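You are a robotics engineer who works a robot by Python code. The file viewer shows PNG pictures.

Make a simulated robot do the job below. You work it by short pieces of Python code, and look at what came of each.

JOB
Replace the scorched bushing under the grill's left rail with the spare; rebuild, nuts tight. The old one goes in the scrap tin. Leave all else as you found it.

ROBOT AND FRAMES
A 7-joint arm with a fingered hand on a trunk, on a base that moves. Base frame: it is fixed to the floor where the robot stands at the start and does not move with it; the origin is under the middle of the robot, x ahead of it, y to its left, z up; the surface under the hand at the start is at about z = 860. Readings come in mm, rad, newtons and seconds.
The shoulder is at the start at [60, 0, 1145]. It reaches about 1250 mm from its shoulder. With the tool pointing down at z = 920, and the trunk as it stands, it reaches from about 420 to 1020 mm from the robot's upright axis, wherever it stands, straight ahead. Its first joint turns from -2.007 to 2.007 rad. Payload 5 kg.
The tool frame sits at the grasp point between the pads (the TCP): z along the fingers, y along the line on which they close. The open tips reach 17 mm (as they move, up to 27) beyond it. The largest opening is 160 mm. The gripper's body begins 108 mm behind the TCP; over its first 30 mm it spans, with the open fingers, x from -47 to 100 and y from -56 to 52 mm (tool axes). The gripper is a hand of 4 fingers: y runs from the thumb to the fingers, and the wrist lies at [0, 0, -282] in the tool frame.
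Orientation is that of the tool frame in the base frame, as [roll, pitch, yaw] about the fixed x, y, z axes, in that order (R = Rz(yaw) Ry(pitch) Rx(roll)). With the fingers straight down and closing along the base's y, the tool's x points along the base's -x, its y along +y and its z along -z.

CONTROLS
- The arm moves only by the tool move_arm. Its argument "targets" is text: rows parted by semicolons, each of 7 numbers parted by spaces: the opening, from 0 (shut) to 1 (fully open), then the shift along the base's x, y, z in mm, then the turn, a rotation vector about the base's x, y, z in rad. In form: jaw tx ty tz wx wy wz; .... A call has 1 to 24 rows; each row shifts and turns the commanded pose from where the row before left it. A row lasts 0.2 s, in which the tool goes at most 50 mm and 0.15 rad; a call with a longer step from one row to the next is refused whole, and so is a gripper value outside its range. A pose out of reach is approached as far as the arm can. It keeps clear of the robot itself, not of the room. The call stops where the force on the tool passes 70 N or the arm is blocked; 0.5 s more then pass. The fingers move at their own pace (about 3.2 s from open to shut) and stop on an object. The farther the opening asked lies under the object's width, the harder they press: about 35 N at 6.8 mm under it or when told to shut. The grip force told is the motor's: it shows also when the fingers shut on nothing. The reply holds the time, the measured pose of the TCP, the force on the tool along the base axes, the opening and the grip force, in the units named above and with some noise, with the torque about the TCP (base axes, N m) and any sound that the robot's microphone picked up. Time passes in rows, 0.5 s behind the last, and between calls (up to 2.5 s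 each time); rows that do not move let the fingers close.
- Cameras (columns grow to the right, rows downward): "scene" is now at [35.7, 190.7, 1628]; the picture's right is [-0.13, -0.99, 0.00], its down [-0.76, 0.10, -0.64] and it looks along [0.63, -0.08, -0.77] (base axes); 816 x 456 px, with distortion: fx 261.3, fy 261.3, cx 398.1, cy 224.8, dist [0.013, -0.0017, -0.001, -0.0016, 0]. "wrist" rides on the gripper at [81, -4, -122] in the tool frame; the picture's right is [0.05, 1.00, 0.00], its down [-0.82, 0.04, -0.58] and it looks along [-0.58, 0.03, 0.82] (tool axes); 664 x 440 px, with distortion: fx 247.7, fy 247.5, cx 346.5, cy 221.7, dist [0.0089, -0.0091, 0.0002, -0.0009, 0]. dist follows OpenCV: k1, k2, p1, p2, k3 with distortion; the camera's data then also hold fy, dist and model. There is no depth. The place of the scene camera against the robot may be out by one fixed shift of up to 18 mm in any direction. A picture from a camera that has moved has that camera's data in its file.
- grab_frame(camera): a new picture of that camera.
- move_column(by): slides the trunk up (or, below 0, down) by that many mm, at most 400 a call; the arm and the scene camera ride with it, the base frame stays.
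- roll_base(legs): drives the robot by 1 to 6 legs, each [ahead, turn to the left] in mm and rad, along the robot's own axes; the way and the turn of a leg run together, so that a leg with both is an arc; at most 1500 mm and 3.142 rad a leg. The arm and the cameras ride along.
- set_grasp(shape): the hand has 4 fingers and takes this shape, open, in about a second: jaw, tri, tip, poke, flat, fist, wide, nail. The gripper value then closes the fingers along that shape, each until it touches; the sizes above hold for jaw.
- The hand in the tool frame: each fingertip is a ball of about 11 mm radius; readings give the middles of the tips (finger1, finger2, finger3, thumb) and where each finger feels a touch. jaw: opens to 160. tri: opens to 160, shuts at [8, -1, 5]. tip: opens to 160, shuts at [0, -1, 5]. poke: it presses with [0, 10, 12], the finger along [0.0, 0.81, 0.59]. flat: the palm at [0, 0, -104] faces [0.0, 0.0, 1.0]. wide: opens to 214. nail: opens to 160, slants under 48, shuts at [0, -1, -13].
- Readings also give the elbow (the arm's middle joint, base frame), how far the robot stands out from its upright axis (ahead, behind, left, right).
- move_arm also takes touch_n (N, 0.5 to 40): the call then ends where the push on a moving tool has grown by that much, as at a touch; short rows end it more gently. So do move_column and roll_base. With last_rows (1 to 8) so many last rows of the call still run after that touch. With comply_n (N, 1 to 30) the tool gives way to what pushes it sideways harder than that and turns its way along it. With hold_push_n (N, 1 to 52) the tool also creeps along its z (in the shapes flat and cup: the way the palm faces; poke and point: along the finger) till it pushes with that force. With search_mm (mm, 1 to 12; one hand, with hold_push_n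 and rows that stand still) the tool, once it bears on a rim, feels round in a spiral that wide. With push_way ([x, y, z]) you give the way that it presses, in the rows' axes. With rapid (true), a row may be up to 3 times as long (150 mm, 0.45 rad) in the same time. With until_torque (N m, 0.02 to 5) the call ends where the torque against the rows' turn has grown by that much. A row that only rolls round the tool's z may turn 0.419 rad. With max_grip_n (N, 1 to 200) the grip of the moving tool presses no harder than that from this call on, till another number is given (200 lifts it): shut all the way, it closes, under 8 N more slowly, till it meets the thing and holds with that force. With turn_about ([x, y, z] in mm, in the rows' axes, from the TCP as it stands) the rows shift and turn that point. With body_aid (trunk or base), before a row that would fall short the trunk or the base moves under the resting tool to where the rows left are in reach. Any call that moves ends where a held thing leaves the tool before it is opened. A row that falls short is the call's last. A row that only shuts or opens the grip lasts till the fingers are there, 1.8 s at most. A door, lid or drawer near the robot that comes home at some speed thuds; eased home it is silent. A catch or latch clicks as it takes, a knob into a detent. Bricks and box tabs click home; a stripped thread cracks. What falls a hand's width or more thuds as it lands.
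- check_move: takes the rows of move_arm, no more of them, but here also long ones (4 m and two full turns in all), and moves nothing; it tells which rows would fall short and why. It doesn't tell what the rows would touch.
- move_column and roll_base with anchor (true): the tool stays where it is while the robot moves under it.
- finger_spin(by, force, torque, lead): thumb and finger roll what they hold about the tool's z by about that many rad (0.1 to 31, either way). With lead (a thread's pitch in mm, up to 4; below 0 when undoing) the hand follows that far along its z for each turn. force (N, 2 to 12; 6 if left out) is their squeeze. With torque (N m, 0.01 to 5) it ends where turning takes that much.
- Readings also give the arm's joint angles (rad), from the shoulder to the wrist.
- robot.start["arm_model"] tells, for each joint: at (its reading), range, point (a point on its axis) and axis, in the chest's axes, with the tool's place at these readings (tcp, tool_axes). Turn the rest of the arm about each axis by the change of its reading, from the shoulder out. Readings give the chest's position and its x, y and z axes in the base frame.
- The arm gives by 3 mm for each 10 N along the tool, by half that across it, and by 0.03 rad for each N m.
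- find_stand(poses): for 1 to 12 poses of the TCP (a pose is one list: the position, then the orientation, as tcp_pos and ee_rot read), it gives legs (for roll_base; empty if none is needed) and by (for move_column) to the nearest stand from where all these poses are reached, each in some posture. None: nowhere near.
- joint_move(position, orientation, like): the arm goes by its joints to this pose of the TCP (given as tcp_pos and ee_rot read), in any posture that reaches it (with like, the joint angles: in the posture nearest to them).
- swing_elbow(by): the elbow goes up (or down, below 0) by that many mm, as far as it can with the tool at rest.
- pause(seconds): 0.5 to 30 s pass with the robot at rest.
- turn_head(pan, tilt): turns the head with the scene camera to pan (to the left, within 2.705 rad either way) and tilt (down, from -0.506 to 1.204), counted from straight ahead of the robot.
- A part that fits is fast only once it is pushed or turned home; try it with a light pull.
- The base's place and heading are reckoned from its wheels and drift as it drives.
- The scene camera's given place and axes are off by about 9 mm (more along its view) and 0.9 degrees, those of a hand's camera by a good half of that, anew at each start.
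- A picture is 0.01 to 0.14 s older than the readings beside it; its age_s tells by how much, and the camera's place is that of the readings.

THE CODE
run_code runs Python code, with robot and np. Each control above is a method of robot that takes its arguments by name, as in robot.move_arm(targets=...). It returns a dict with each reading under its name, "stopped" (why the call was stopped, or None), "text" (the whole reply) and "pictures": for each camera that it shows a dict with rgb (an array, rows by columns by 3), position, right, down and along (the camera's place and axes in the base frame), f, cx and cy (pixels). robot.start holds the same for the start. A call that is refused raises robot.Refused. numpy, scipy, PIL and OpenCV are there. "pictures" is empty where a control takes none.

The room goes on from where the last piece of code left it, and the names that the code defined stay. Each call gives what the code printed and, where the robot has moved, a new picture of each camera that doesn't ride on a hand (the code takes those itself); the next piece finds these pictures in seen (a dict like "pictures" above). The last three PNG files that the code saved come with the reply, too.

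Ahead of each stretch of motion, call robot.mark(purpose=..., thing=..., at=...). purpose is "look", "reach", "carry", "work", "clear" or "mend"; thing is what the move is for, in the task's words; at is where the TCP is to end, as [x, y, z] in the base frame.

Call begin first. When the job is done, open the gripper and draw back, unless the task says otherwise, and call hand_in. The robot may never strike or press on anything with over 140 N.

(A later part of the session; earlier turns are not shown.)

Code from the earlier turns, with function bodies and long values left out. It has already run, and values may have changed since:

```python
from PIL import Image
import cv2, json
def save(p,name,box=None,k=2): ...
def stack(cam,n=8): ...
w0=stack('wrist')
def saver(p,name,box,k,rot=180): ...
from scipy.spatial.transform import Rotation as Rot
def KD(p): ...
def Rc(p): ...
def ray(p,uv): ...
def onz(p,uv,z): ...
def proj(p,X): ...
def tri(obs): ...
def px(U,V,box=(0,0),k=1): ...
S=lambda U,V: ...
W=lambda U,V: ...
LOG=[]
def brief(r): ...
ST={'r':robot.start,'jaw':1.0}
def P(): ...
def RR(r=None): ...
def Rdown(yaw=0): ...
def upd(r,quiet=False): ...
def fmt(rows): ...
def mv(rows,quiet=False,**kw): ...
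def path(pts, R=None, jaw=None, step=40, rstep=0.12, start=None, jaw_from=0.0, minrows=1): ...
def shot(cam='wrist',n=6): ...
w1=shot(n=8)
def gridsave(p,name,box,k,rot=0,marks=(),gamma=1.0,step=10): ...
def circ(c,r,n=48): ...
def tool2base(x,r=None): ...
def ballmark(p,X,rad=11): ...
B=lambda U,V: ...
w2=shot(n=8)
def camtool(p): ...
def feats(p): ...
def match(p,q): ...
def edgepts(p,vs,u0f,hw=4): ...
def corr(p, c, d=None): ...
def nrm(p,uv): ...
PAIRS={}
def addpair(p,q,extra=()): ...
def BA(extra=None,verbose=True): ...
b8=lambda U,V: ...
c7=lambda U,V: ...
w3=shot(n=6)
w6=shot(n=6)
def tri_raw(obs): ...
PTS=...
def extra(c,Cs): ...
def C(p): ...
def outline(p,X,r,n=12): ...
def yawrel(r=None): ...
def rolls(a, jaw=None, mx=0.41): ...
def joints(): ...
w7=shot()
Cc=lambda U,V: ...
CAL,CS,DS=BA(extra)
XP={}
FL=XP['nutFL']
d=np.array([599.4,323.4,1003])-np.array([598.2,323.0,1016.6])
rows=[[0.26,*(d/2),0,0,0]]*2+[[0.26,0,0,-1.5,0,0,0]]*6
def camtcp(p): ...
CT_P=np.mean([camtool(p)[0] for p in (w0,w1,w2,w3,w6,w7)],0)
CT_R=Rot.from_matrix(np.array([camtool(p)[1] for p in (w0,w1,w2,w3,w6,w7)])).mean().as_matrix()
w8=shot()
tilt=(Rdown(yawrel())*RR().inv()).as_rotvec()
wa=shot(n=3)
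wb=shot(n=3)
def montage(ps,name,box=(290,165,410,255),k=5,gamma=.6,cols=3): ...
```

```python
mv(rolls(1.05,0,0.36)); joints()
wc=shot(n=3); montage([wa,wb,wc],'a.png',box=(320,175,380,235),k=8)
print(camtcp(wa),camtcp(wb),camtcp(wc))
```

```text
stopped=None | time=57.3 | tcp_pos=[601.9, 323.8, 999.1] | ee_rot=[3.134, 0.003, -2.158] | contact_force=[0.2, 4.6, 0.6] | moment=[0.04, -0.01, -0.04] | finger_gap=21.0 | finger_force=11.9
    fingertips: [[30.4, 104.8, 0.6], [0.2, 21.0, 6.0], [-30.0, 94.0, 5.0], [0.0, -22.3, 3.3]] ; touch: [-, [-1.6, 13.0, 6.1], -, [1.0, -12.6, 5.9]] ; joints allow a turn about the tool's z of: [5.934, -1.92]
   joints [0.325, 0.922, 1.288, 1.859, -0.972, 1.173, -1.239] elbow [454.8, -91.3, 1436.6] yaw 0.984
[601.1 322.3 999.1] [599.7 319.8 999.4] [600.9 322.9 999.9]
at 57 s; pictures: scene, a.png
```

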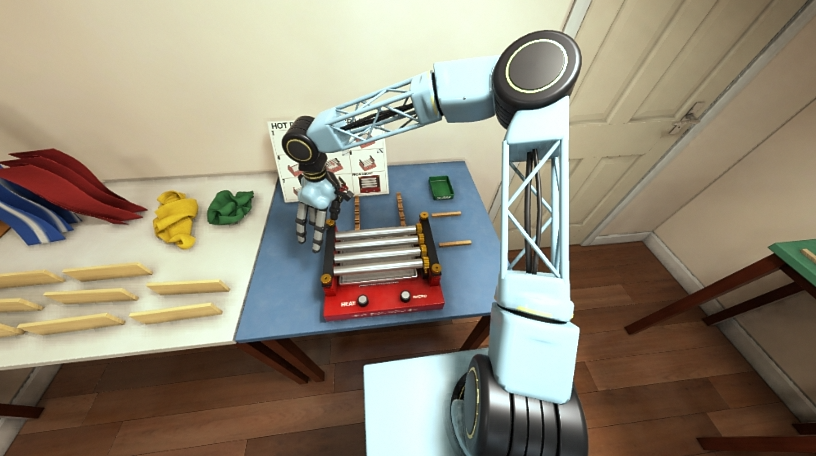

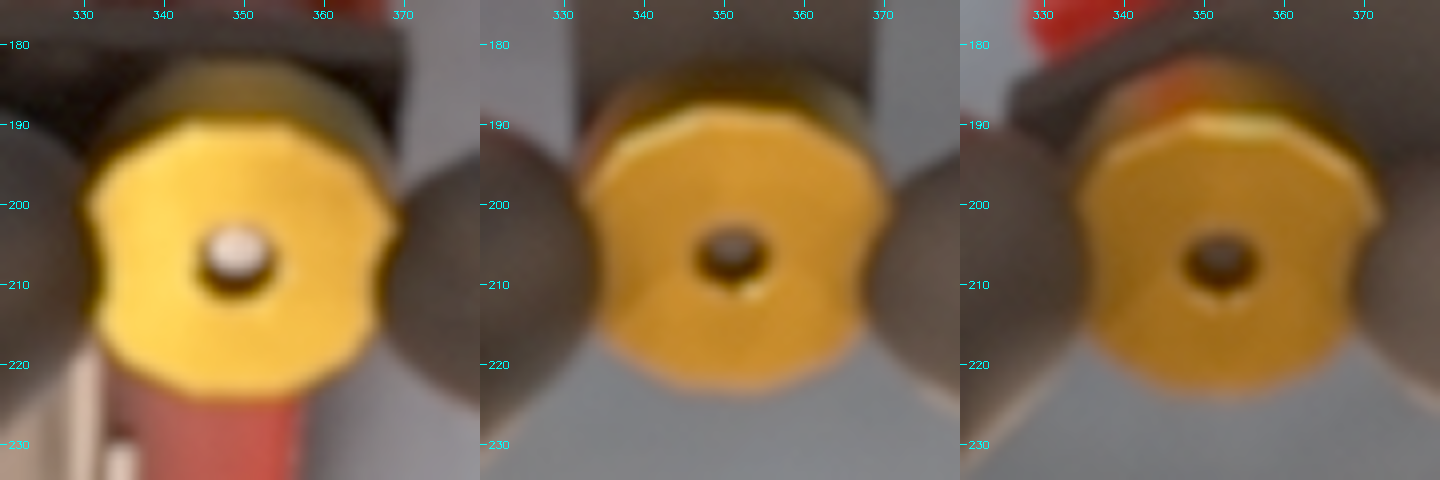

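```python
Z0=[0,0,0,0,0,0]
def undo_stroke(a=4.0,dxy=(0,0),down=0.0,pull=2.5,grip=12,op=0.22):
    # open, wind back, pinch, turn counter-clockwise, end with a light pull
    rows=[[op,*Z0],[op,dxy[0],dxy[1],-down,0,0,-0.14]]+rolls(-(a-0.14),op)
    mv(rows,quiet=True); y0=yawrel(); j0=ST['r']['joint angles'][6]; f0=ST['r']['contact_force']
    p0=shot(n=2)
    rows=[[0,*Z0],[0,*Z0]]+rolls(a-0.14,0)+[[0,0,0,pull,0,0,0.14],[0,*Z0],[0,*Z0],[0,*Z0]]
    r=mv(rows,quiet=True,max_grip_n=grip)
    p1=shot(n=2)
    print(f"start yaw {y0:.2f} j7 {j0} f {f0} | end yaw {yawrel():.2f} tcp {r['tcp_pos']} mean f {r.get('mean force')} M {r['moment']} gap {r['finger_gap']} {r['finger_force']} stop {r['stopped']} idle {r['fingertips'][0]} {r['fingertips'][2]}", [l for l in r['text'].split('\n') if 'sound' in l or 'heard' in l])
    return p0,p1
robot.mark(purpose='work',thing='back nut of the left rail',at=[600,323.4,1000])
pa,pb=undo_stroke(dxy=(-0.3,1.0))
montage([wc,pa,pb],'a.png',box=(320,175,380,235),k=8)
```

```text
start yaw -3.03 j7 2.224 f [0.1, -0.7, 0.4] | end yaw 0.99 tcp [600.6, 322.1, 1000.0] mean f [-3.75, 0.99, -4.51] M [0.06, 0.01, -0.01] gap 21.2 12.1 stop None idle [29.8, 95.3, 3.8] [-30.1, 95.2, 4.6] []
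at 66 s; pictures: scene, a.png
```

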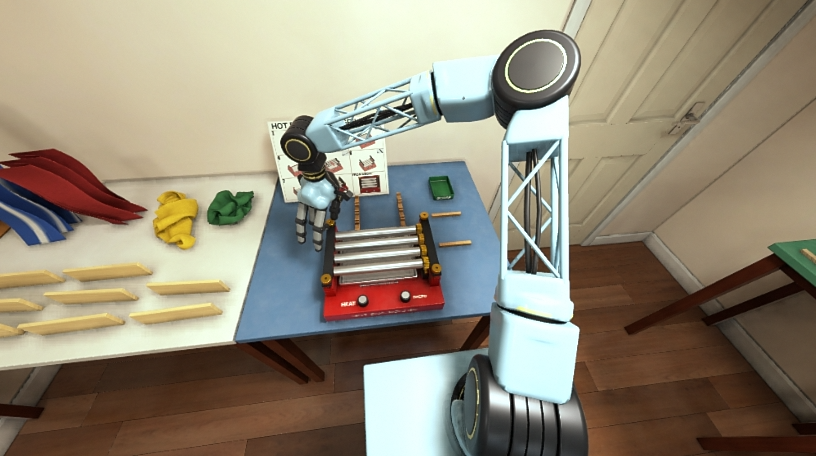

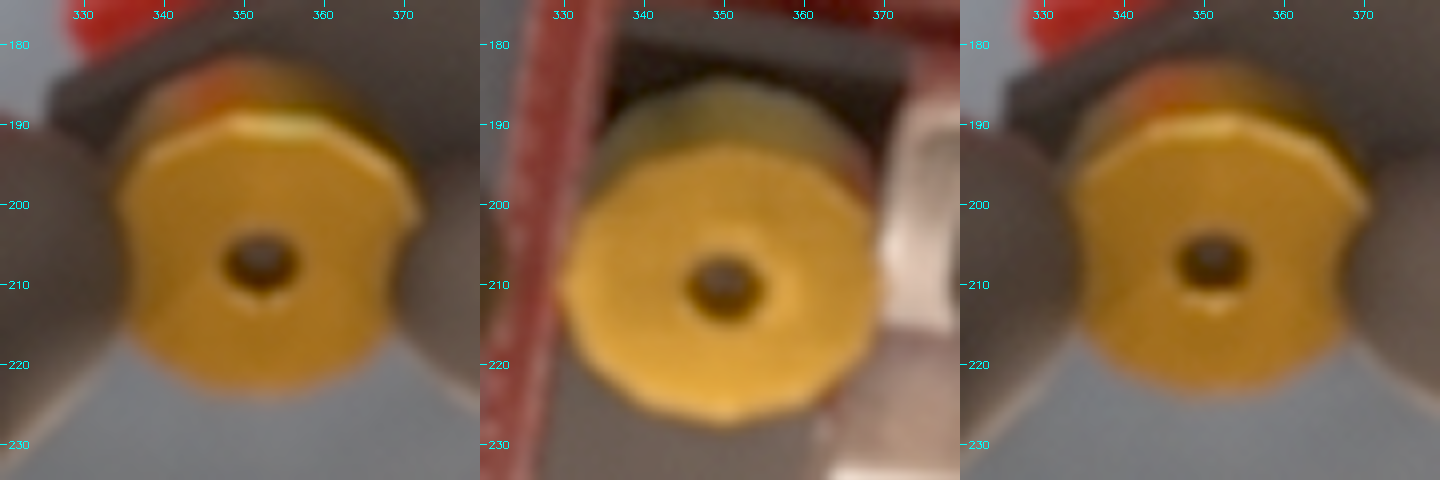

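```python
ends=[pb]
for i in range(3):
    pa,pb=undo_stroke(dxy=(-0.4,0) if i==0 else (0,0),down=2.5); ends.append(pb)
    if ST['r']['mean force'][2]>-1.8 or ST['r']['stopped'] or ST['r']['finger_gap']<15: break
montage(ends,'a.png',box=(315,170,385,240),k=8,cols=2)
```

```text
start yaw -3.03 j7 2.227 f [0.6, -1.0, -0.3] | end yaw 0.99 tcp [599.6, 323.3, 1002.1] mean f [-2.36, -1.93, -3.88] M [-0.02, -0.01, -0.02] gap 20.0 11.4 stop None idle [29.8, 95.5, 5.1] [-30.0, 96.6, 4.4] []
start yaw -3.03 j7 2.218 f [-0.3, -0.3, -0.1] | end yaw 0.98 tcp [599.6, 323.2, 1000.8] mean f [-1.6, -2.11, -3.54] M [-0.03, 0.11, 0.0] gap 19.7 12.2 stop None idle [30.4, 98.9, 2.6] [-30.1, 99.1, 2.6] []
start yaw -3.03 j7 2.218 f [-0.8, 0.2, -0.1] | end yaw 0.98 tcp [599.4, 323.4, 1002.1] mean f [-1.98, -1.62, -4.47] M [-0.01, 0.02, -0.03] gap 19.2 11.8 stop None idle [29.9, 93.0, 4.4] [-29.9, 95.1, 5.8] []
at 94 s; pictures: scene, a.png
```

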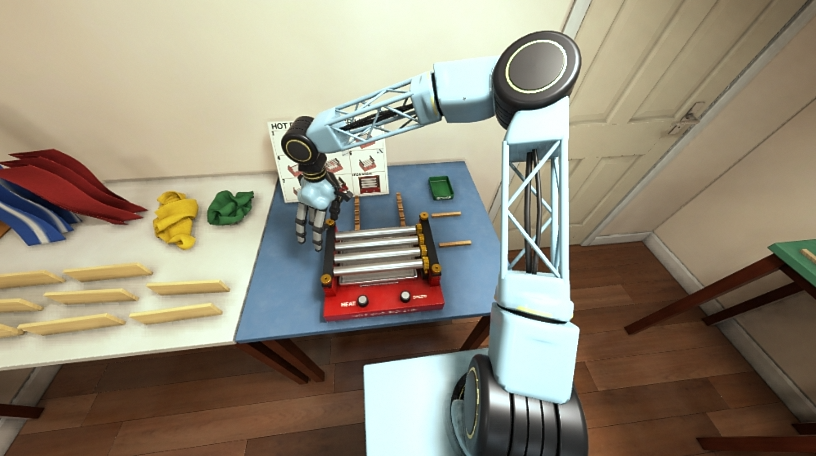

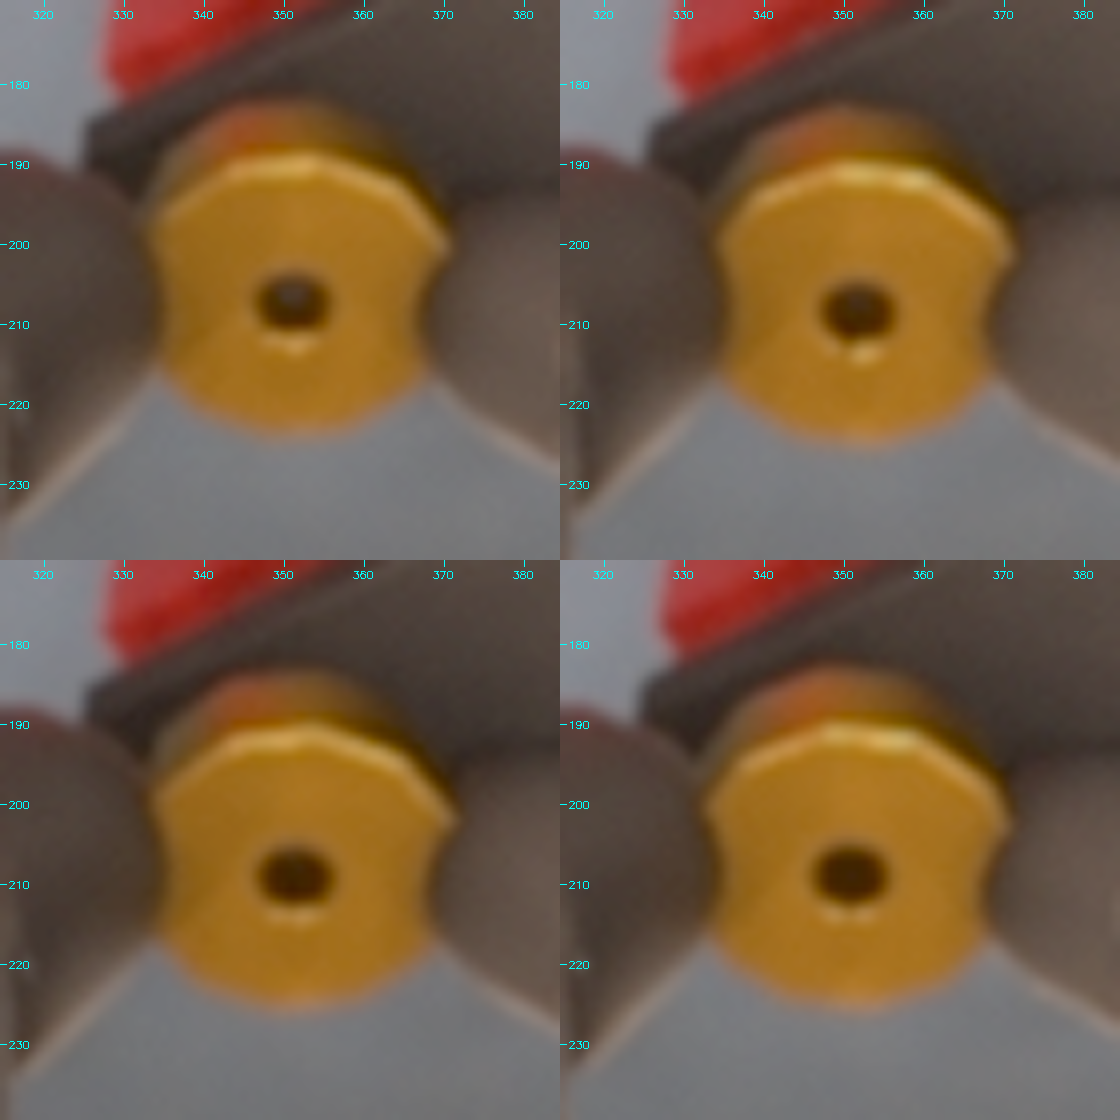

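```python
st=[p for p in LOG if p.get('r') and 'ee_rot' in p['r'] and abs(yawrel(p['r'])+3.03)<.05]
print([p['i'] for p in st],[camtcp(p) for p in st])
montage(st,'a.png',box=(315,165,385,235),k=8,cols=2,gamma=.5)
print(ST['r']['text'])
```

```text
[13, 15, 17, 19] [array([599.8, 324.7, 998.9]), array([ 600.6,  323.9, 1000.2]), array([601. , 323.6, 998.8]), array([ 599.5,  323.7, 1000.3])]
time: 93.6
tcp_pos: [599.4, 323.4, 1002.1]
ee_rot: [3.138, 0.002, -2.161]
contact_force: [-2.1, 0.1, -4.0]
mean force: [-1.98, -1.62, -4.47]
moment: [-0.01, 0.02, -0.03]
finger_gap: 19.2
finger_force: 11.8
shape: tip
fingertips: [[29.9, 93.0, 4.4], [-0.7, 19.8, 6.0], [-29.9, 95.1, 5.8], [0.0, -22.8, 3.6]]
touch: [-, [-0.5, 12.3, 6.2], -, [1.4, -12.3, 3.8]]
joint angles: [0.325, 0.923, 1.293, 1.861, -0.977, 1.176, -1.23]
elbow: [459.0, -90.4, 1434.3]
joints allow a turn about the tool's z of: [5.934, -1.92]
trunk travel left (down, up): [-500.0, 490.0]
robot x, y, heading: [1.6, -0.2, 0.002]
stands out: [673.0, 310.0, 417.0, 350.0]
chest position: [1.1, 0.0, 1144.3]
chest axes: [[1.0, -0.0001, -0.0002], [0.0001, 1.0, -0.0002], [0.0002, 0.0002, 1.0]]
head pan, tilt: [-0.133, 0.876]
at 94 s; pictures: a.png
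```

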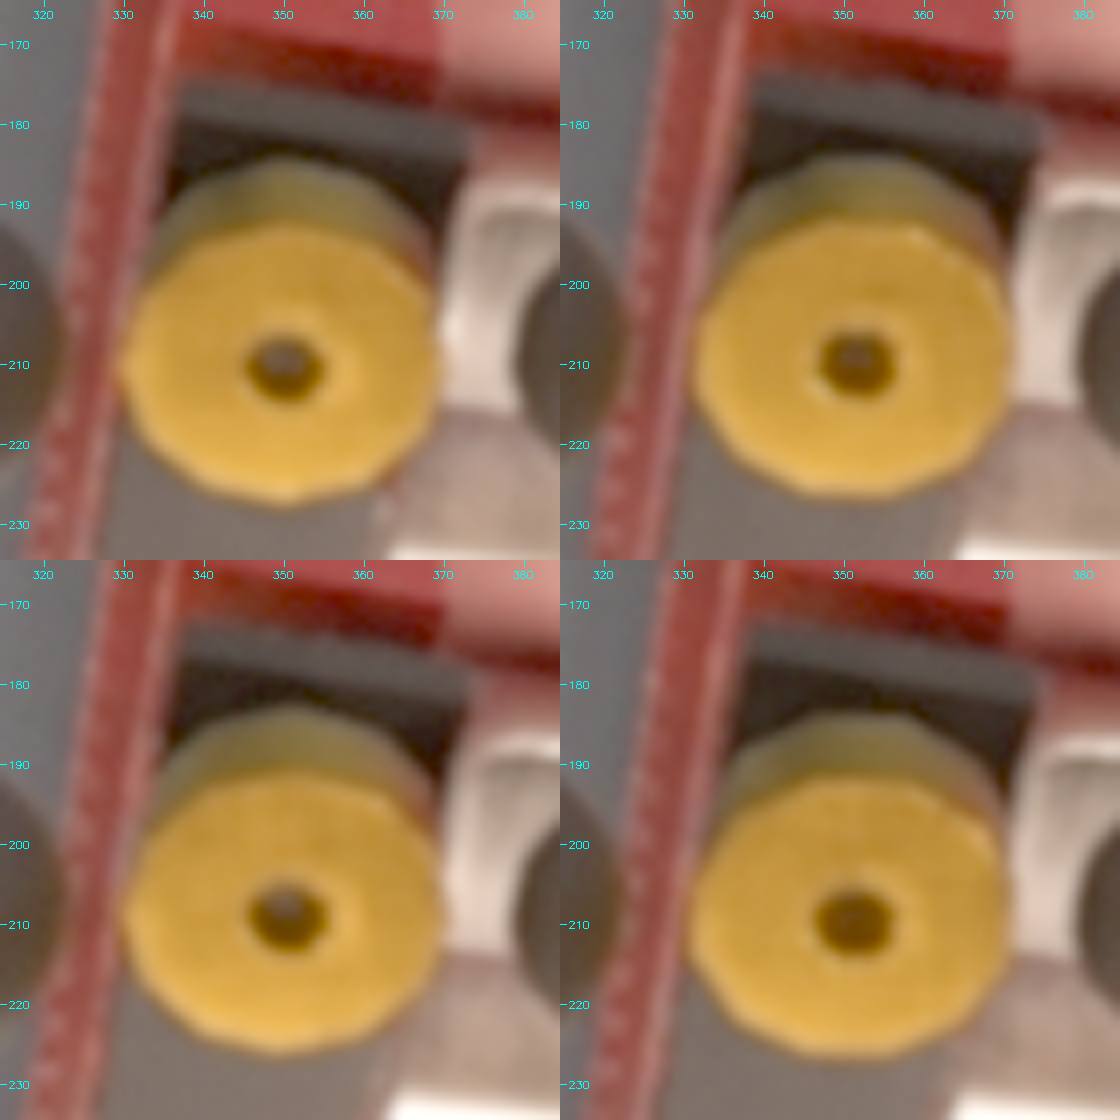

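```python
ends=[]
for i in range(4):
    pa,pb=undo_stroke(a=4.5,down=4.5 if i==0 else 2.8); ends+=[pa,pb]
    if ST['r']['mean force'][2]>-1.8 or ST['r']['stopped'] or ST['r']['finger_gap']<15: break
montage(ends,'a.png',box=(315,165,385,240),k=5,cols=4,gamma=.5)
```

```text
start yaw 2.76 j7 2.66 f [0.2, 1.7, -0.3] | end yaw -1.65 tcp [603.0, 339.9, 998.6] mean f None M [0.06, -0.02, 0.09] gap 9.1 12.5 stop stopped in row 9: the held thing left the tool; the commanded pose is now the measured one idle [29.9, 104.3, 0.7] [-30.5, 108.0, -1.1] []
Traceback (most recent call last):
  File "code28", line 5, in <module>
    if ST['r']['mean force'][2]>-1.8 or ST['r']['stopped'] or ST['r']['finger_gap']<15: break
       ~~~~~~~^^^^^^^^^^^^^^
KeyError: 'mean force'
at 103 s; pictures: scene
```

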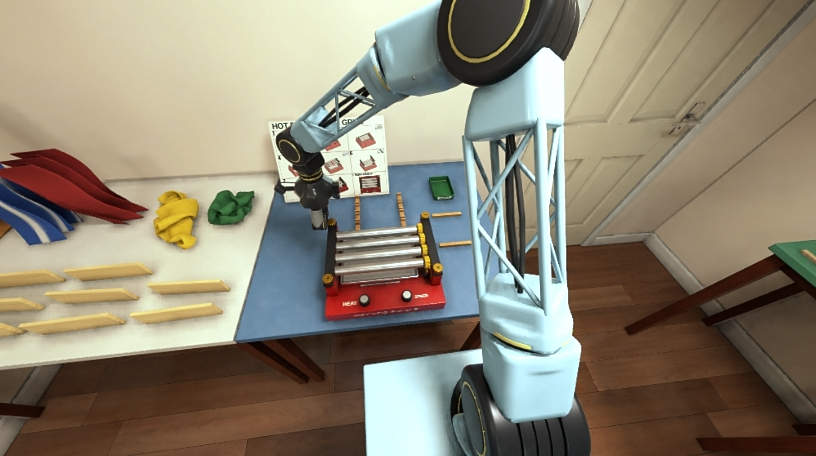

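```python
print(ST['r']['text'])
print(pa['r']['text'])
w9=shot(); s2=shot('scene')
save(w9,'w.png'); saver(s2,'a.png',(300,195,460,335),7,0)
montage([pa,w9],'b.png',box=(300,165,400,260),k=6)
print(camtcp(pa),camtcp(w9))
```

```text
time: 102.5
tcp_pos: [603.0, 339.9, 998.6]
ee_rot: [3.132, -0.035, 1.493]
contact_force: [4.7, 8.4, -2.8]
moment: [0.06, -0.02, 0.09]
finger_gap: 9.1
finger_force: 12.5
shape: tip
fingertips: [[29.9, 104.3, 0.7], [0.1, 2.3, 3.6], [-30.5, 108.0, -1.1], [0.5, -17.3, 1.2]]
touch: [-, [-7.0, 1.3, 3.2], -, -]
joint angles: [0.021, 0.599, 0.754, 1.854, -0.508, 0.859, 1.054]
elbow: [369.4, 24.1, 1539.5]
joints allow a turn about the tool's z of: [3.316, -4.538]
trunk travel left (down, up): [-500.0, 490.0]
robot x, y, heading: [1.4, -0.2, 0.002]
stands out: [726.0, 310.0, 442.0, 350.0]
chest position: [0.6, 0.7, 1145.8]
chest axes: [[1.0, 0.0006, -0.0005], [-0.0006, 1.0, -0.0008], [0.0005, 0.0008, 1.0]]
head pan, tilt: [-0.133, 0.876]
stopped in row 9: the held thing left the tool; the commanded pose is now the measured one
time: 98.8
tcp_pos: [600.6, 322.4, 996.7]
ee_rot: [3.141, 0.001, -0.385]
contact_force: [0.2, 1.7, -0.3]
moment: [0.01, -0.05, -0.01]
finger_gap: 35.4
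finger_force: 0.0
shape: tip
fingertips: [[30.0, 118.8, -9.7], [0.1, 27.9, 6.0], [-29.5, 121.9, -11.9], [0.2, -31.1, 3.7]]
touch: [-, -, -, [-4.3, -19.9, 3.5]]
joint angles: [-0.302, 0.496, 0.302, 1.859, -0.195, 0.819, 2.66]
elbow: [316.8, 94.6, 1566.3]
joints allow a turn about the tool's z of: [1.396, -6.283]
trunk travel left (down, up): [-500.0, 490.0]
robot x, y, heading: [1.7, -0.2, 0.002]
stands out: [705.0, 310.0, 406.0, 350.0]
chest position: [1.1, 0.3, 1144.7]
chest axes: [[1.0, -0.0004, -0.0001], [0.0004, 1.0, -0.0005], [0.0001, 0.0005, 1.0]]
head pan, tilt: [-0.133, 0.876]
[601.  323.7 998.4] [ 599.7  341.8 1000.8]
at 103 s; pictures: w.png, a.png, b.png
```

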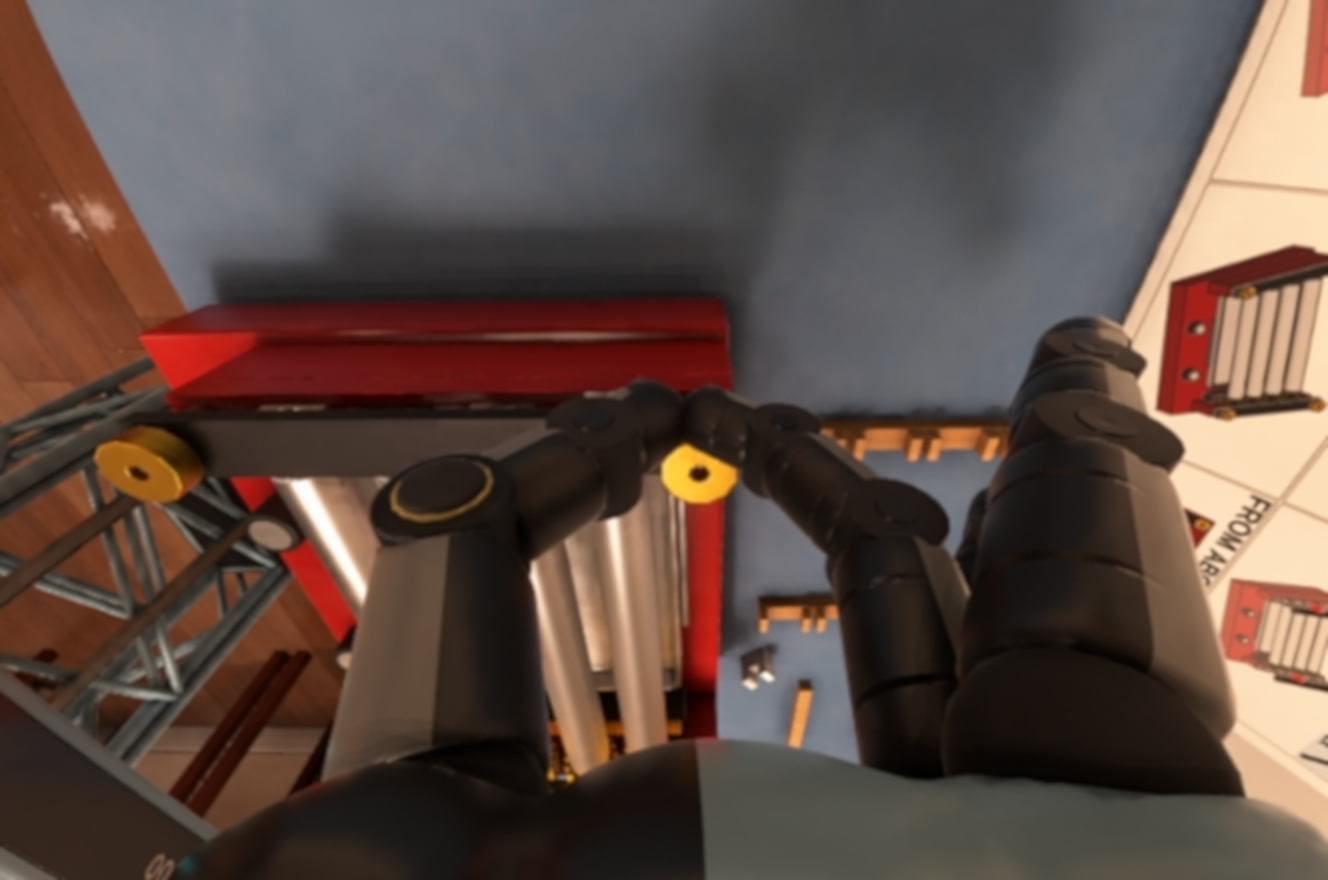

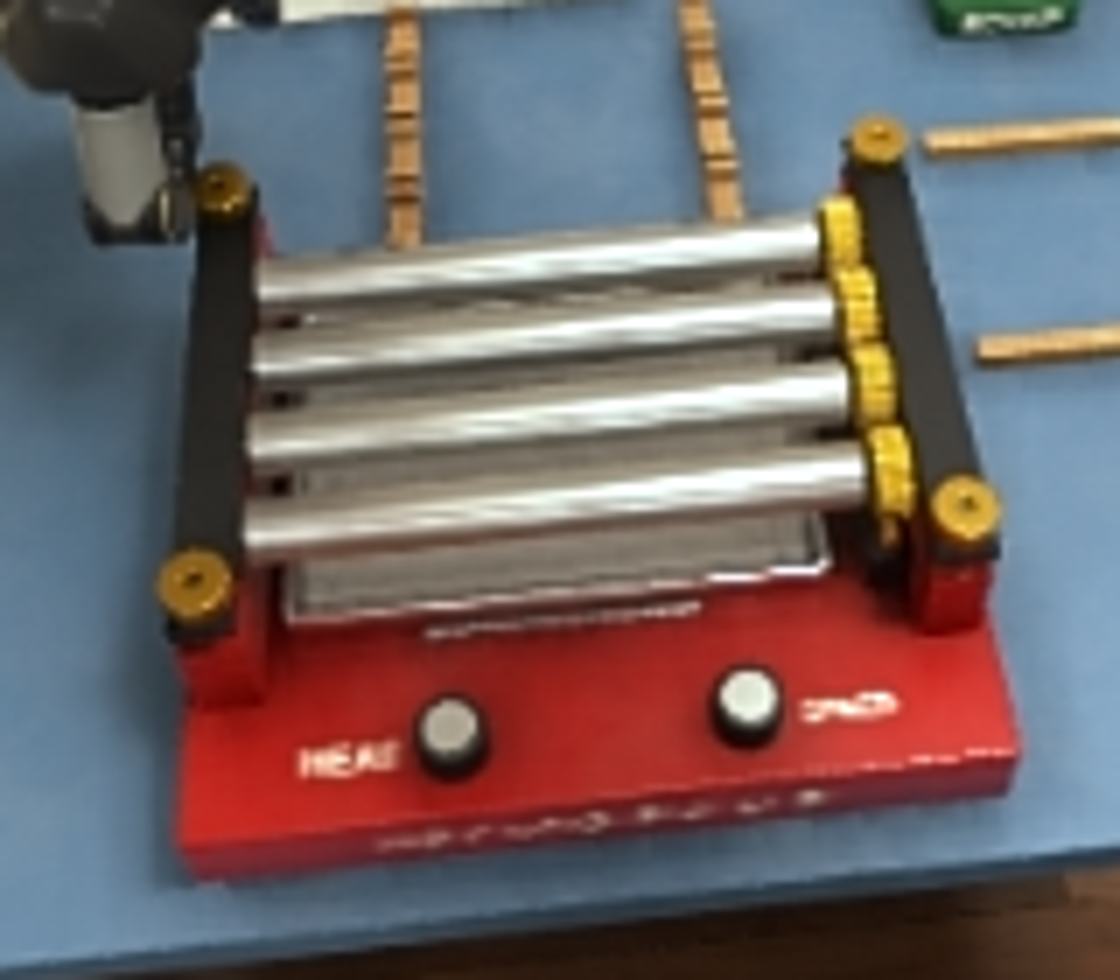

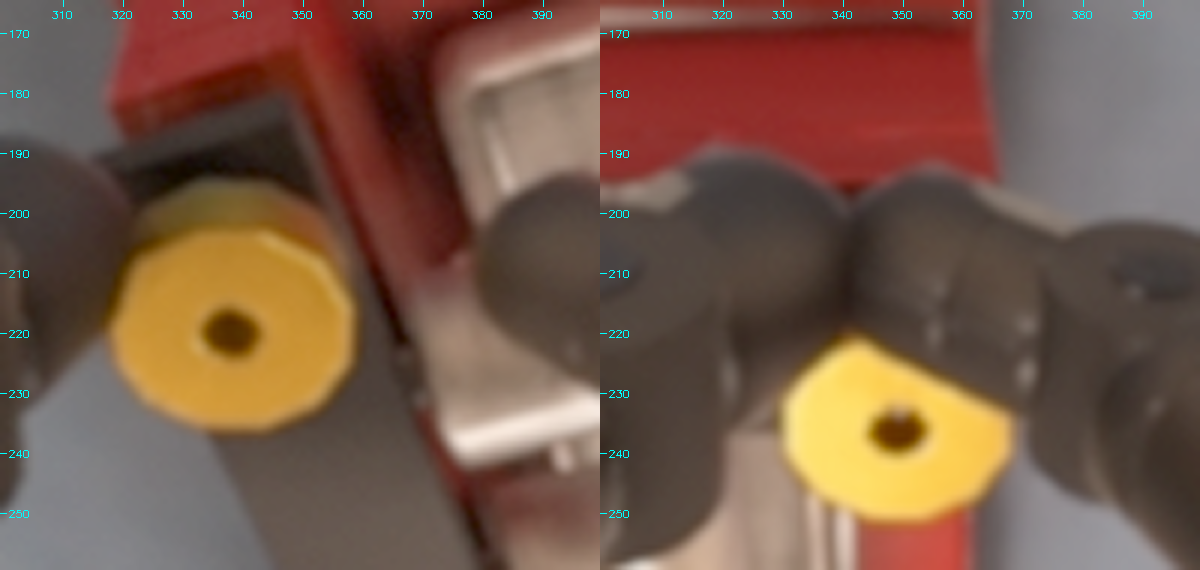

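```python
q=C(w9); print(onz(q,(349.2,236.3),996).round(1),onz(q,(68.5,235.5),992.3).round(1))
nb=onz(q,(349.2,236.3),996)
robot.mark(purpose='mend',thing='back nut of the left rail',at=[nb[0],nb[1],1018])
tilt=(Rdown(yawrel())*RR().inv()).as_rotvec(); p=P()
rows=[[0.06,1,4,1,0,0,0],[0.15,0,0,19,*tilt],[0.24,(nb[0]-p[0]-1)/2,(nb[1]-p[1]-4)/2,0,0,0,0],[0.24,(nb[0]-p[0]-1)/2,(nb[1]-p[1]-4)/2,0,0,0,0],[0.24,*Z0]]
mv(rows); joints()
w10=shot(); gridsave(w10,'a.png',(300,160,400,240),10,gamma=.6); gridsave(w10,'b.png',(30,140,130,220),10,gamma=.6)
```

```text
[599.2 320.5 996. ] [404.2 323.7 992.3]
stopped=None | time=104.5 | tcp_pos=[597.4, 319.9, 1018.7] | ee_rot=[3.14, 0.005, 1.491] | contact_force=[0.2, -0.3, 0.1] | moment=[-0.02, -0.01, 0.01] | finger_gap=38.2 | finger_force=0.0
    fingertips: [[29.7, 124.9, -14.9], [-1.2, 28.8, 6.6], [-30.1, 124.9, -14.5], [0.5, -31.9, 3.7]] ; joints allow a turn about the tool's z of: [3.316, -4.538]
   joints [0.04, 0.56, 0.754, 1.855, -0.48, 0.92, 1.023] elbow [354.0, 19.6, 1552.3] yaw -1.651
at 105 s; pictures: scene, a.png, b.png
```

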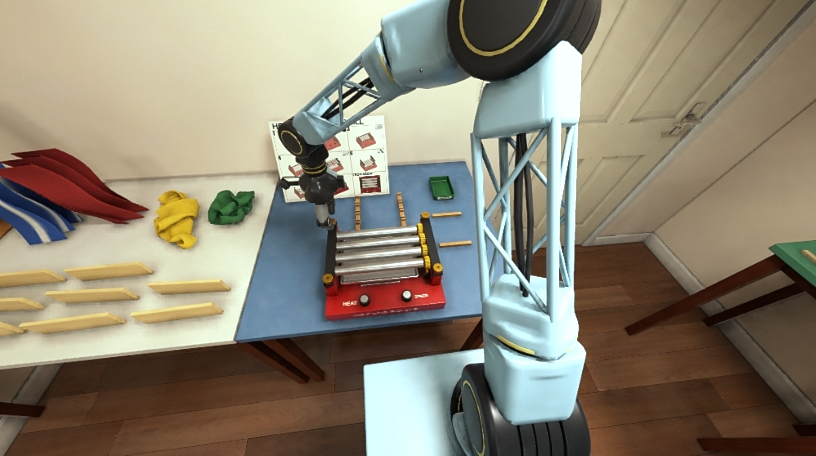

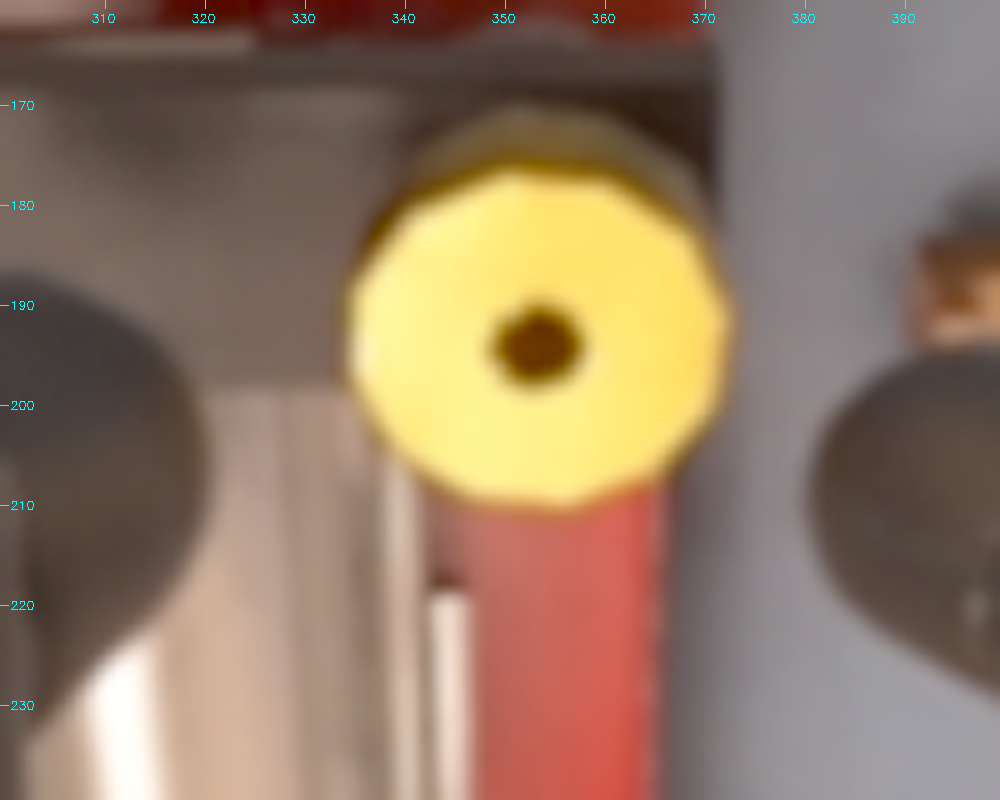

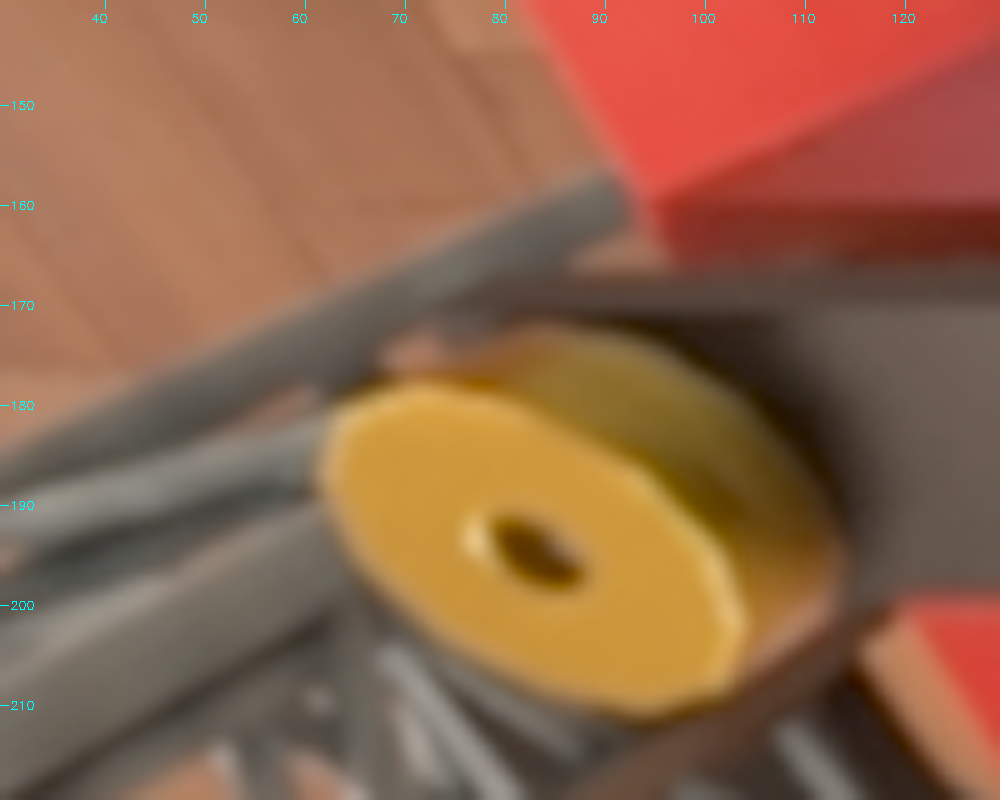

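```python
q=C(w10); nb=onz(q,(353.4,194.1),996.3); nf=onz(q,(83.3,194.6),992.3); print(nb.round(1),nf.round(1),np.linalg.norm((nb-nf)[:2]),camtcp(w10))
def here(p): return (camtcp(p)+np.array(p['r']['tcp_pos']))/2
def nutc(p,c=(349,208),rad=9):
    # centre of the dark hole in the nut near pixel c
    g=p['rgb'].astype(float); b=cv2.GaussianBlur(g[...,0],(0,0),2.0)
    ring=cv2.GaussianBlur(g[...,0]-g[...,2],(0,0),6)-cv2.GaussianBlur(g[...,0]-g[...,2],(0,0),2.5)
    u0,v0=int(c[0]),int(c[1]); w=ring[v0-rad:v0+rad+1,u0-rad:u0+rad+1]; j,i=np.unravel_index(np.argmax(w),w.shape); v,u=v0-rad+j,u0-rad+i
    du=(ring[v,u-1]-ring[v,u+1])/(2*(ring[v,u-1]-2*ring[v,u]+ring[v,u+1])); dv=(ring[v-1,u]-ring[v+1,u])/(2*(ring[v-1,u]-2*ring[v,u]+ring[v+1,u]))
    return np.array([u+du,v+dv])
print(nutc(w10,(352,195)),[nutc(p).round(1) for p in st],nutc(w3),nutc(w8))
robot.mark(purpose='work',thing='back nut of the left rail',at=[nb[0],nb[1],1001])
d=np.array([nb[0],nb[1],1001.0])-here(w10)
mv([[0.22,*(d/3),0,0,-0.14]]*3+rolls(-3.03-(yawrel()-0.42),0.22)); joints()
pa=shot(n=3); print(here(pa),nutc(pa)); montage([pa],'a.png',box=(300,165,400,250),k=7)
```

```text
[599.1 321.  996.3] [406.8 323.8 992.3] 192.2957594699295 [ 596.3  319.9 1018.2]
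[353.61218174 194.32731746] [array([350. , 210.6]), array([351.5, 210. ]), array([350.3, 209.2]), array([351.2, 209.9])] [342.71595379 213.71488109] [350.88802079 209.99228984]
stopped=None | time=106.2 | tcp_pos=[599.2, 319.1, 1001.8] | ee_rot=[-3.137, 0.007, 0.106] | contact_force=[-0.5, 0.6, 0.1] | moment=[0.03, 0.02, -0.04] | finger_gap=34.5 | finger_force=0.2
    fingertips: [[29.9, 119.2, -10.2], [-0.1, 27.9, 6.4], [-30.1, 124.9, -14.5], [0.5, -30.8, 5.4]] ; joints allow a turn about the tool's z of: [1.92, -5.934]
   joints [-0.202, 0.503, 0.421, 1.861, -0.26, 0.836, 2.218] elbow [326.3, 72.8, 1562.5] yaw -3.036
[ 598.95  320.25 1002.2 ] [350.83341021 208.39280644]
at 106 s; pictures: scene, a.png
```

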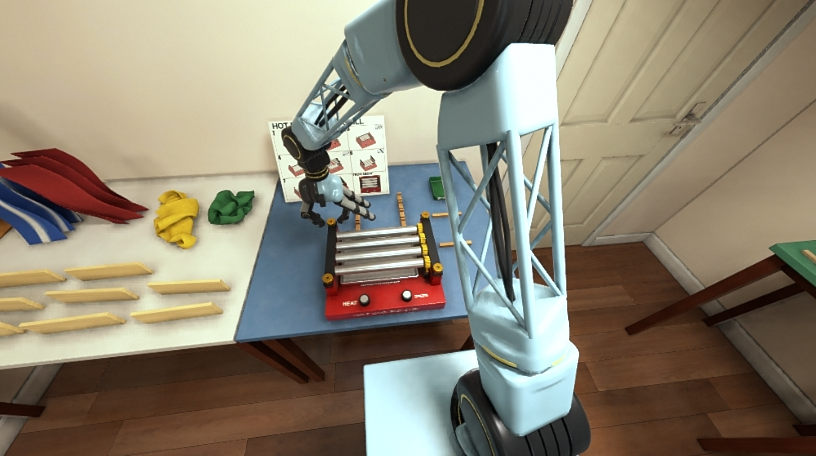

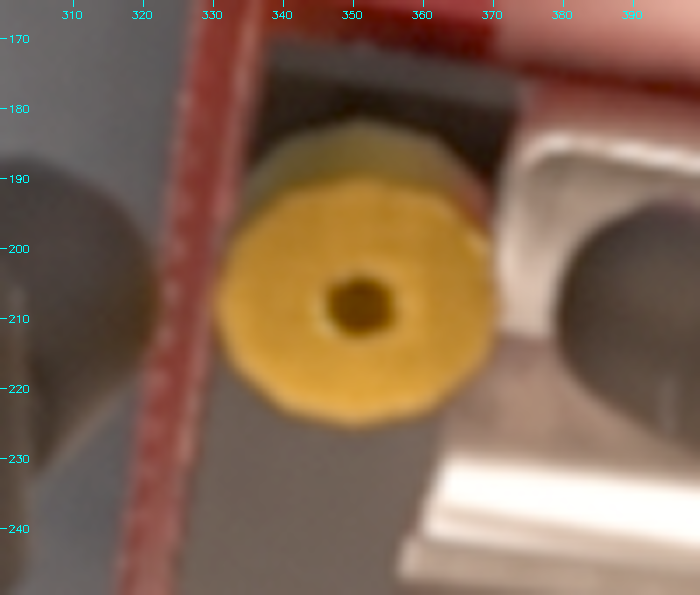

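```python
def sounds(r): return [l for l in r['text'].split('\n') if any(k in l for k in('sound','heard','click','thud','crack'))]
def turn_off(a=4.0,pull=2.5,grip=12,pre=(0,0,0)):
    rows=[[0,*Z0],[0,*Z0]] if not np.any(pre) else [[ST['jaw'],*pre,0,0,0],[0,*Z0],[0,*Z0]]
    rows+=(rolls(a-0.14,0)+[[0,0,0,pull,0,0,0.14],[0,*Z0],[0,*Z0],[0,*Z0]]) if pull else rolls(a,0)
    r=mv(rows,quiet=True,max_grip_n=grip); p=shot(n=2)
    print(f"  turned: yaw {yawrel():.2f} at {here(p).round(1)} f {r.get('mean force',r['contact_force'])} Mz {r['moment'][2]} gap {r['finger_gap']} {r['finger_force']} nut {nutc(p).round(1)} stop {r['stopped']}",sounds(r))
    return p
def wind(a,d=(0,0,0),op=0.22):
    s=np.sign(a); r=mv([[op,*Z0],[op,*d,0,0,s*0.14]]+rolls(a-s*0.14,op),quiet=True); p=shot(n=2)
    print(f"  wound: yaw {yawrel():.2f} j7 {r['joint angles'][6]} at {here(p).round(1)} f {r['contact_force']} nut {nutc(p).round(1)} stop {r['stopped']}",sounds(r))
    return p
def centred(p,ref=(350,209.5),tol=4.5): return np.linalg.norm(nutc(p)-ref)<tol and not p['r']['stopped']
def free(p): return p['r']['stopped'] or p['r']['finger_gap']<15 or p['r']['mean force'][2]>-1.8
ends=[]
for i in range(4):
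    pb=turn_off(); ends.append(pb)
    if free(pb): break
    pa=wind(-4.0,(0,0,-3.3 if i==0 else -2.5)); ends.append(pa)
    if not centred(pa): break
montage(ends,'a.png',box=(315,165,385,240),k=5,cols=4,gamma=.5)
```

```text
turned: yaw 0.97 at [ 599.   319.5 1004.2] f [2.53, -0.06, -0.48] Mz 0.03 gap 22.5 12.1 nut [351.5 207.4] stop None []
at 110 s; pictures: scene, a.png
```

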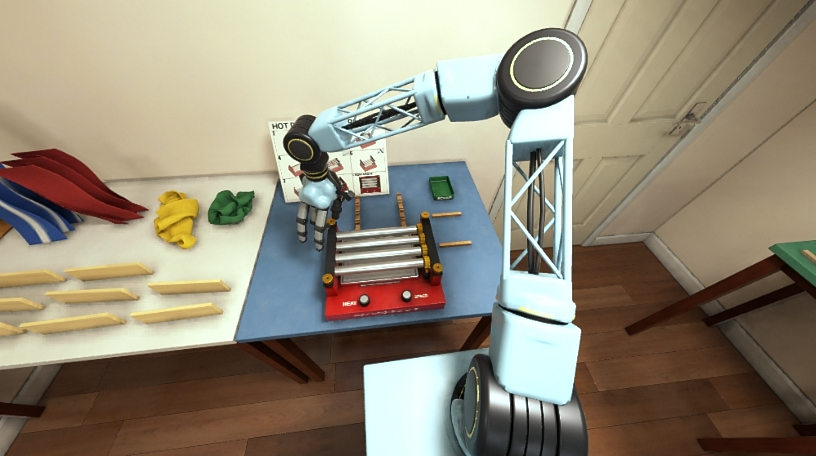

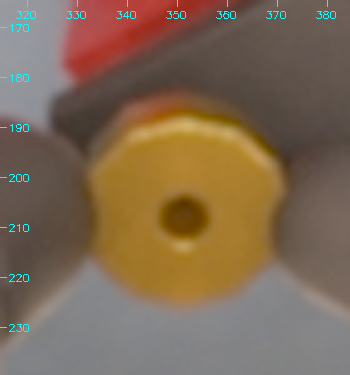

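```python
robot.mark(purpose='carry',thing='back nut of the left rail',at=[599,320,1030])
mv([[0,0.3,0,2,0,0,0]]*3+[[0,0,0,10,0,0,0]]*2,touch_n=5)
w11=shot(); montage([pb,w11],'a.png',box=(310,150,390,240),k=8,gamma=.5); print(nutc(w11))
```

```text
stopped=None | time=112.2 | tcp_pos=[599.5, 319.9, 1032.1] | ee_rot=[3.14, 0.007, -2.172] | contact_force=[-1.0, 0.7, 0.2] | moment=[-0.01, 0.03, 0.0] | finger_gap=22.5 | finger_force=12.0
    fingertips: [[30.3, 94.8, 5.2], [0.0, 20.8, 5.5], [-30.4, 94.4, 4.1], [-0.3, -22.5, 3.8]] ; touch: [-, [2.3, 14.3, 6.6], -, [0.2, -13.3, 3.8]] ; joints allow a turn about the tool's z of: [5.934, -1.92]
[351.58713347 207.454142  ]
at 112 s; pictures: scene, a.png
```

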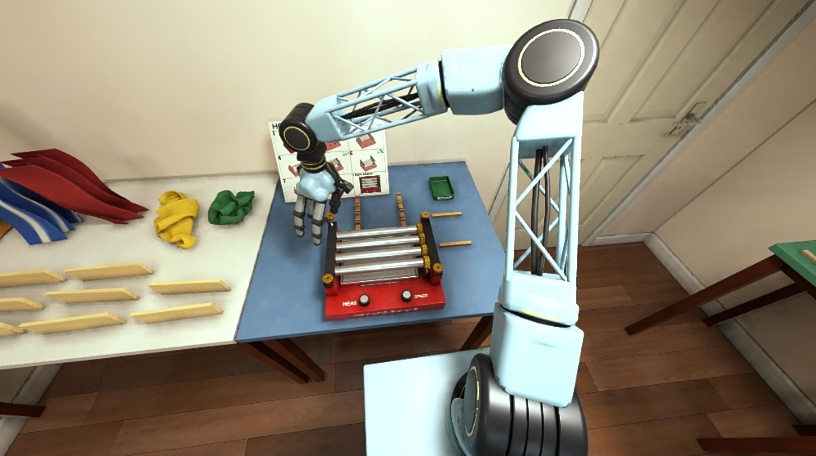

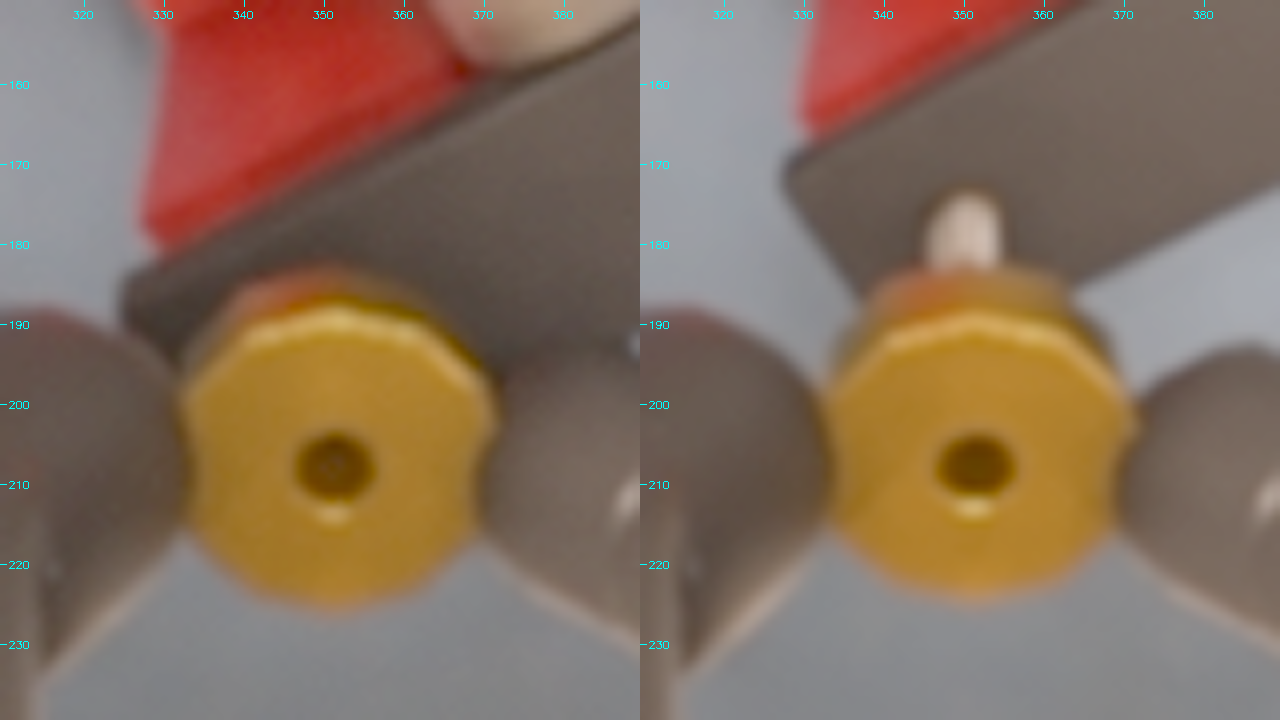

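```python
def smooth(pts,R=None,jaw=None,step=35,rstep=0.14,rspan=(0,1),start=None,rad=30,ease=True,jspan=None):
    # rounded polyline, resampled evenly, the turn spread over part of the way
    p0=P() if start is None else np.array(start,float); pts=[p0]+[np.array(p,float) for p in pts]
    dense=[pts[0]]
    for a,b,c in zip(pts[:-2],pts[1:-1],pts[2:]):
        ra=min(rad,np.linalg.norm(a-b)/2); rc=min(rad,np.linalg.norm(c-b)/2)
        u=b+(a-b)/np.linalg.norm(a-b)*ra; v=b+(c-b)/np.linalg.norm(c-b)*rc
        dense+=[(1-t)**2*u+2*t*(1-t)*b+t*t*v for t in np.linspace(0,1,9)]
    dense.append(pts[-1]); dense=np.array(dense); s=np.r_[0,np.cumsum(np.linalg.norm(np.diff(dense,axis=0),axis=1))]
    if R is None: w=np.zeros(3)
    elif isinstance(R,Rot): w=(R*RR().inv()).as_rotvec()
    else:
        y0=yawrel(); y0+=2*np.pi*(-1 if (y0>2 and ST['r']['joint angles'][6]>0) else 0); w=np.array([0,0,R-y0])
    j1=ST['jaw'] if jaw is None else jaw
    for n in range(1,60):
        t=np.linspace(0,1,n+1); f=0.55*t+0.45*(3*t*t-2*t**3) if ease else t
        q=np.array([np.interp(f*s[-1],s,dense[:,k]) for k in range(3)]).T
        g=np.clip((f-rspan[0])/(rspan[1]-rspan[0]),0,1)
        if np.linalg.norm(np.diff(q,axis=0),axis=1).max()<=step and np.linalg.norm(w)*np.diff(g).max()<=rstep: break
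    return [[(j1 if (jspan is None or f[i+1]>=jspan) else ST['jaw']),*(q[i+1]-q[i]),*(w*(g[i+1]-g[i]))] for i in range(n)]
def run(rows,**kw):
    for i in range(0,len(rows),24):
        r=mv(rows[i:i+24],**kw)
        if r['stopped']: break
    return r
def down(mm,step=2.0,jaw=None,touch=2.5,**kw):
    n=int(np.ceil(mm/step)); return mv([[ST['jaw'] if jaw is None else jaw,0,0,-mm/n,0,0,0]]*n,touch_n=touch,**kw)
robot.mark(purpose='carry',thing='back nut of the left rail',at=[560,450,875])
rows=smooth([[565,450,1030],[560,450,890]],R=Rdown(0),rspan=(0,.6),rad=60); print(len(rows),robot.check_move(targets=fmt(rows))['text'])
run(rows); pz=shot(n=2); print(here(pz),nutc(pz))
down(24,2.0); joints()
w12=shot(); print(here(w12),nutc(w12)); save(w12,'w.png')
```

```text
15 every row is in reach
fingertips at the last pose, as now bent (base frame): [[530.0, 545.0, 884.0], [560.0, 472.0, 883.0], [590.0, 545.0, 885.0], [560.0, 428.0, 885.0]]
stopped=None | time=115.6 | tcp_pos=[559.1, 451.0, 888.6] | ee_rot=[-3.138, 0.0, -3.136] | contact_force=[-0.1, -0.3, -0.8] | moment=[-0.01, -0.01, 0.0] | finger_gap=22.5 | finger_force=11.3
    fingertips: [[30.3, 94.8, 5.2], [0.0, 20.8, 5.5], [-30.4, 94.4, 4.1], [-0.3, -22.5, 3.8]] ; touch: [-, [2.4, 14.5, 5.6], -, [0.1, -13.3, 4.4]] ; joints allow a turn about the tool's z of: [4.712, -2.967]
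[559.   451.05 888.5 ] [351.3873287  207.65385446]
stopped=stopped in row 7: the force on the tool changed by as much as was asked; the commanded pose now lies on the row's line, as far along as the tool got | time=117.5 | tcp_pos=[562.4, 450.5, 878.0] | ee_rot=[-3.138, 0.0, -3.136] | contact_force=[0.4, -0.4, 1.0] | moment=[-0.04, 0.04, 0.02] | finger_gap=22.5 | finger_force=11.8
    fingertips: [[30.3, 94.8, 5.2], [0.0, 20.8, 5.5], [-30.4, 94.4, 4.1], [-0.3, -22.5, 3.8]] ; touch: [-, [1.8, 14.4, 5.8], -, [-0.3, -15.0, 6.0]] ; joints allow a turn about the tool's z of: [4.712, -2.967]
   joints [-0.093, 0.949, 0.925, 1.773, -0.944, 0.935, -0.134] elbow [473.7, 72.6, 1416.1] yaw 0.006
[561.1 450.2 877.9] [351.54598253 207.65169214]
at 118 s; pictures: scene, w.png
```

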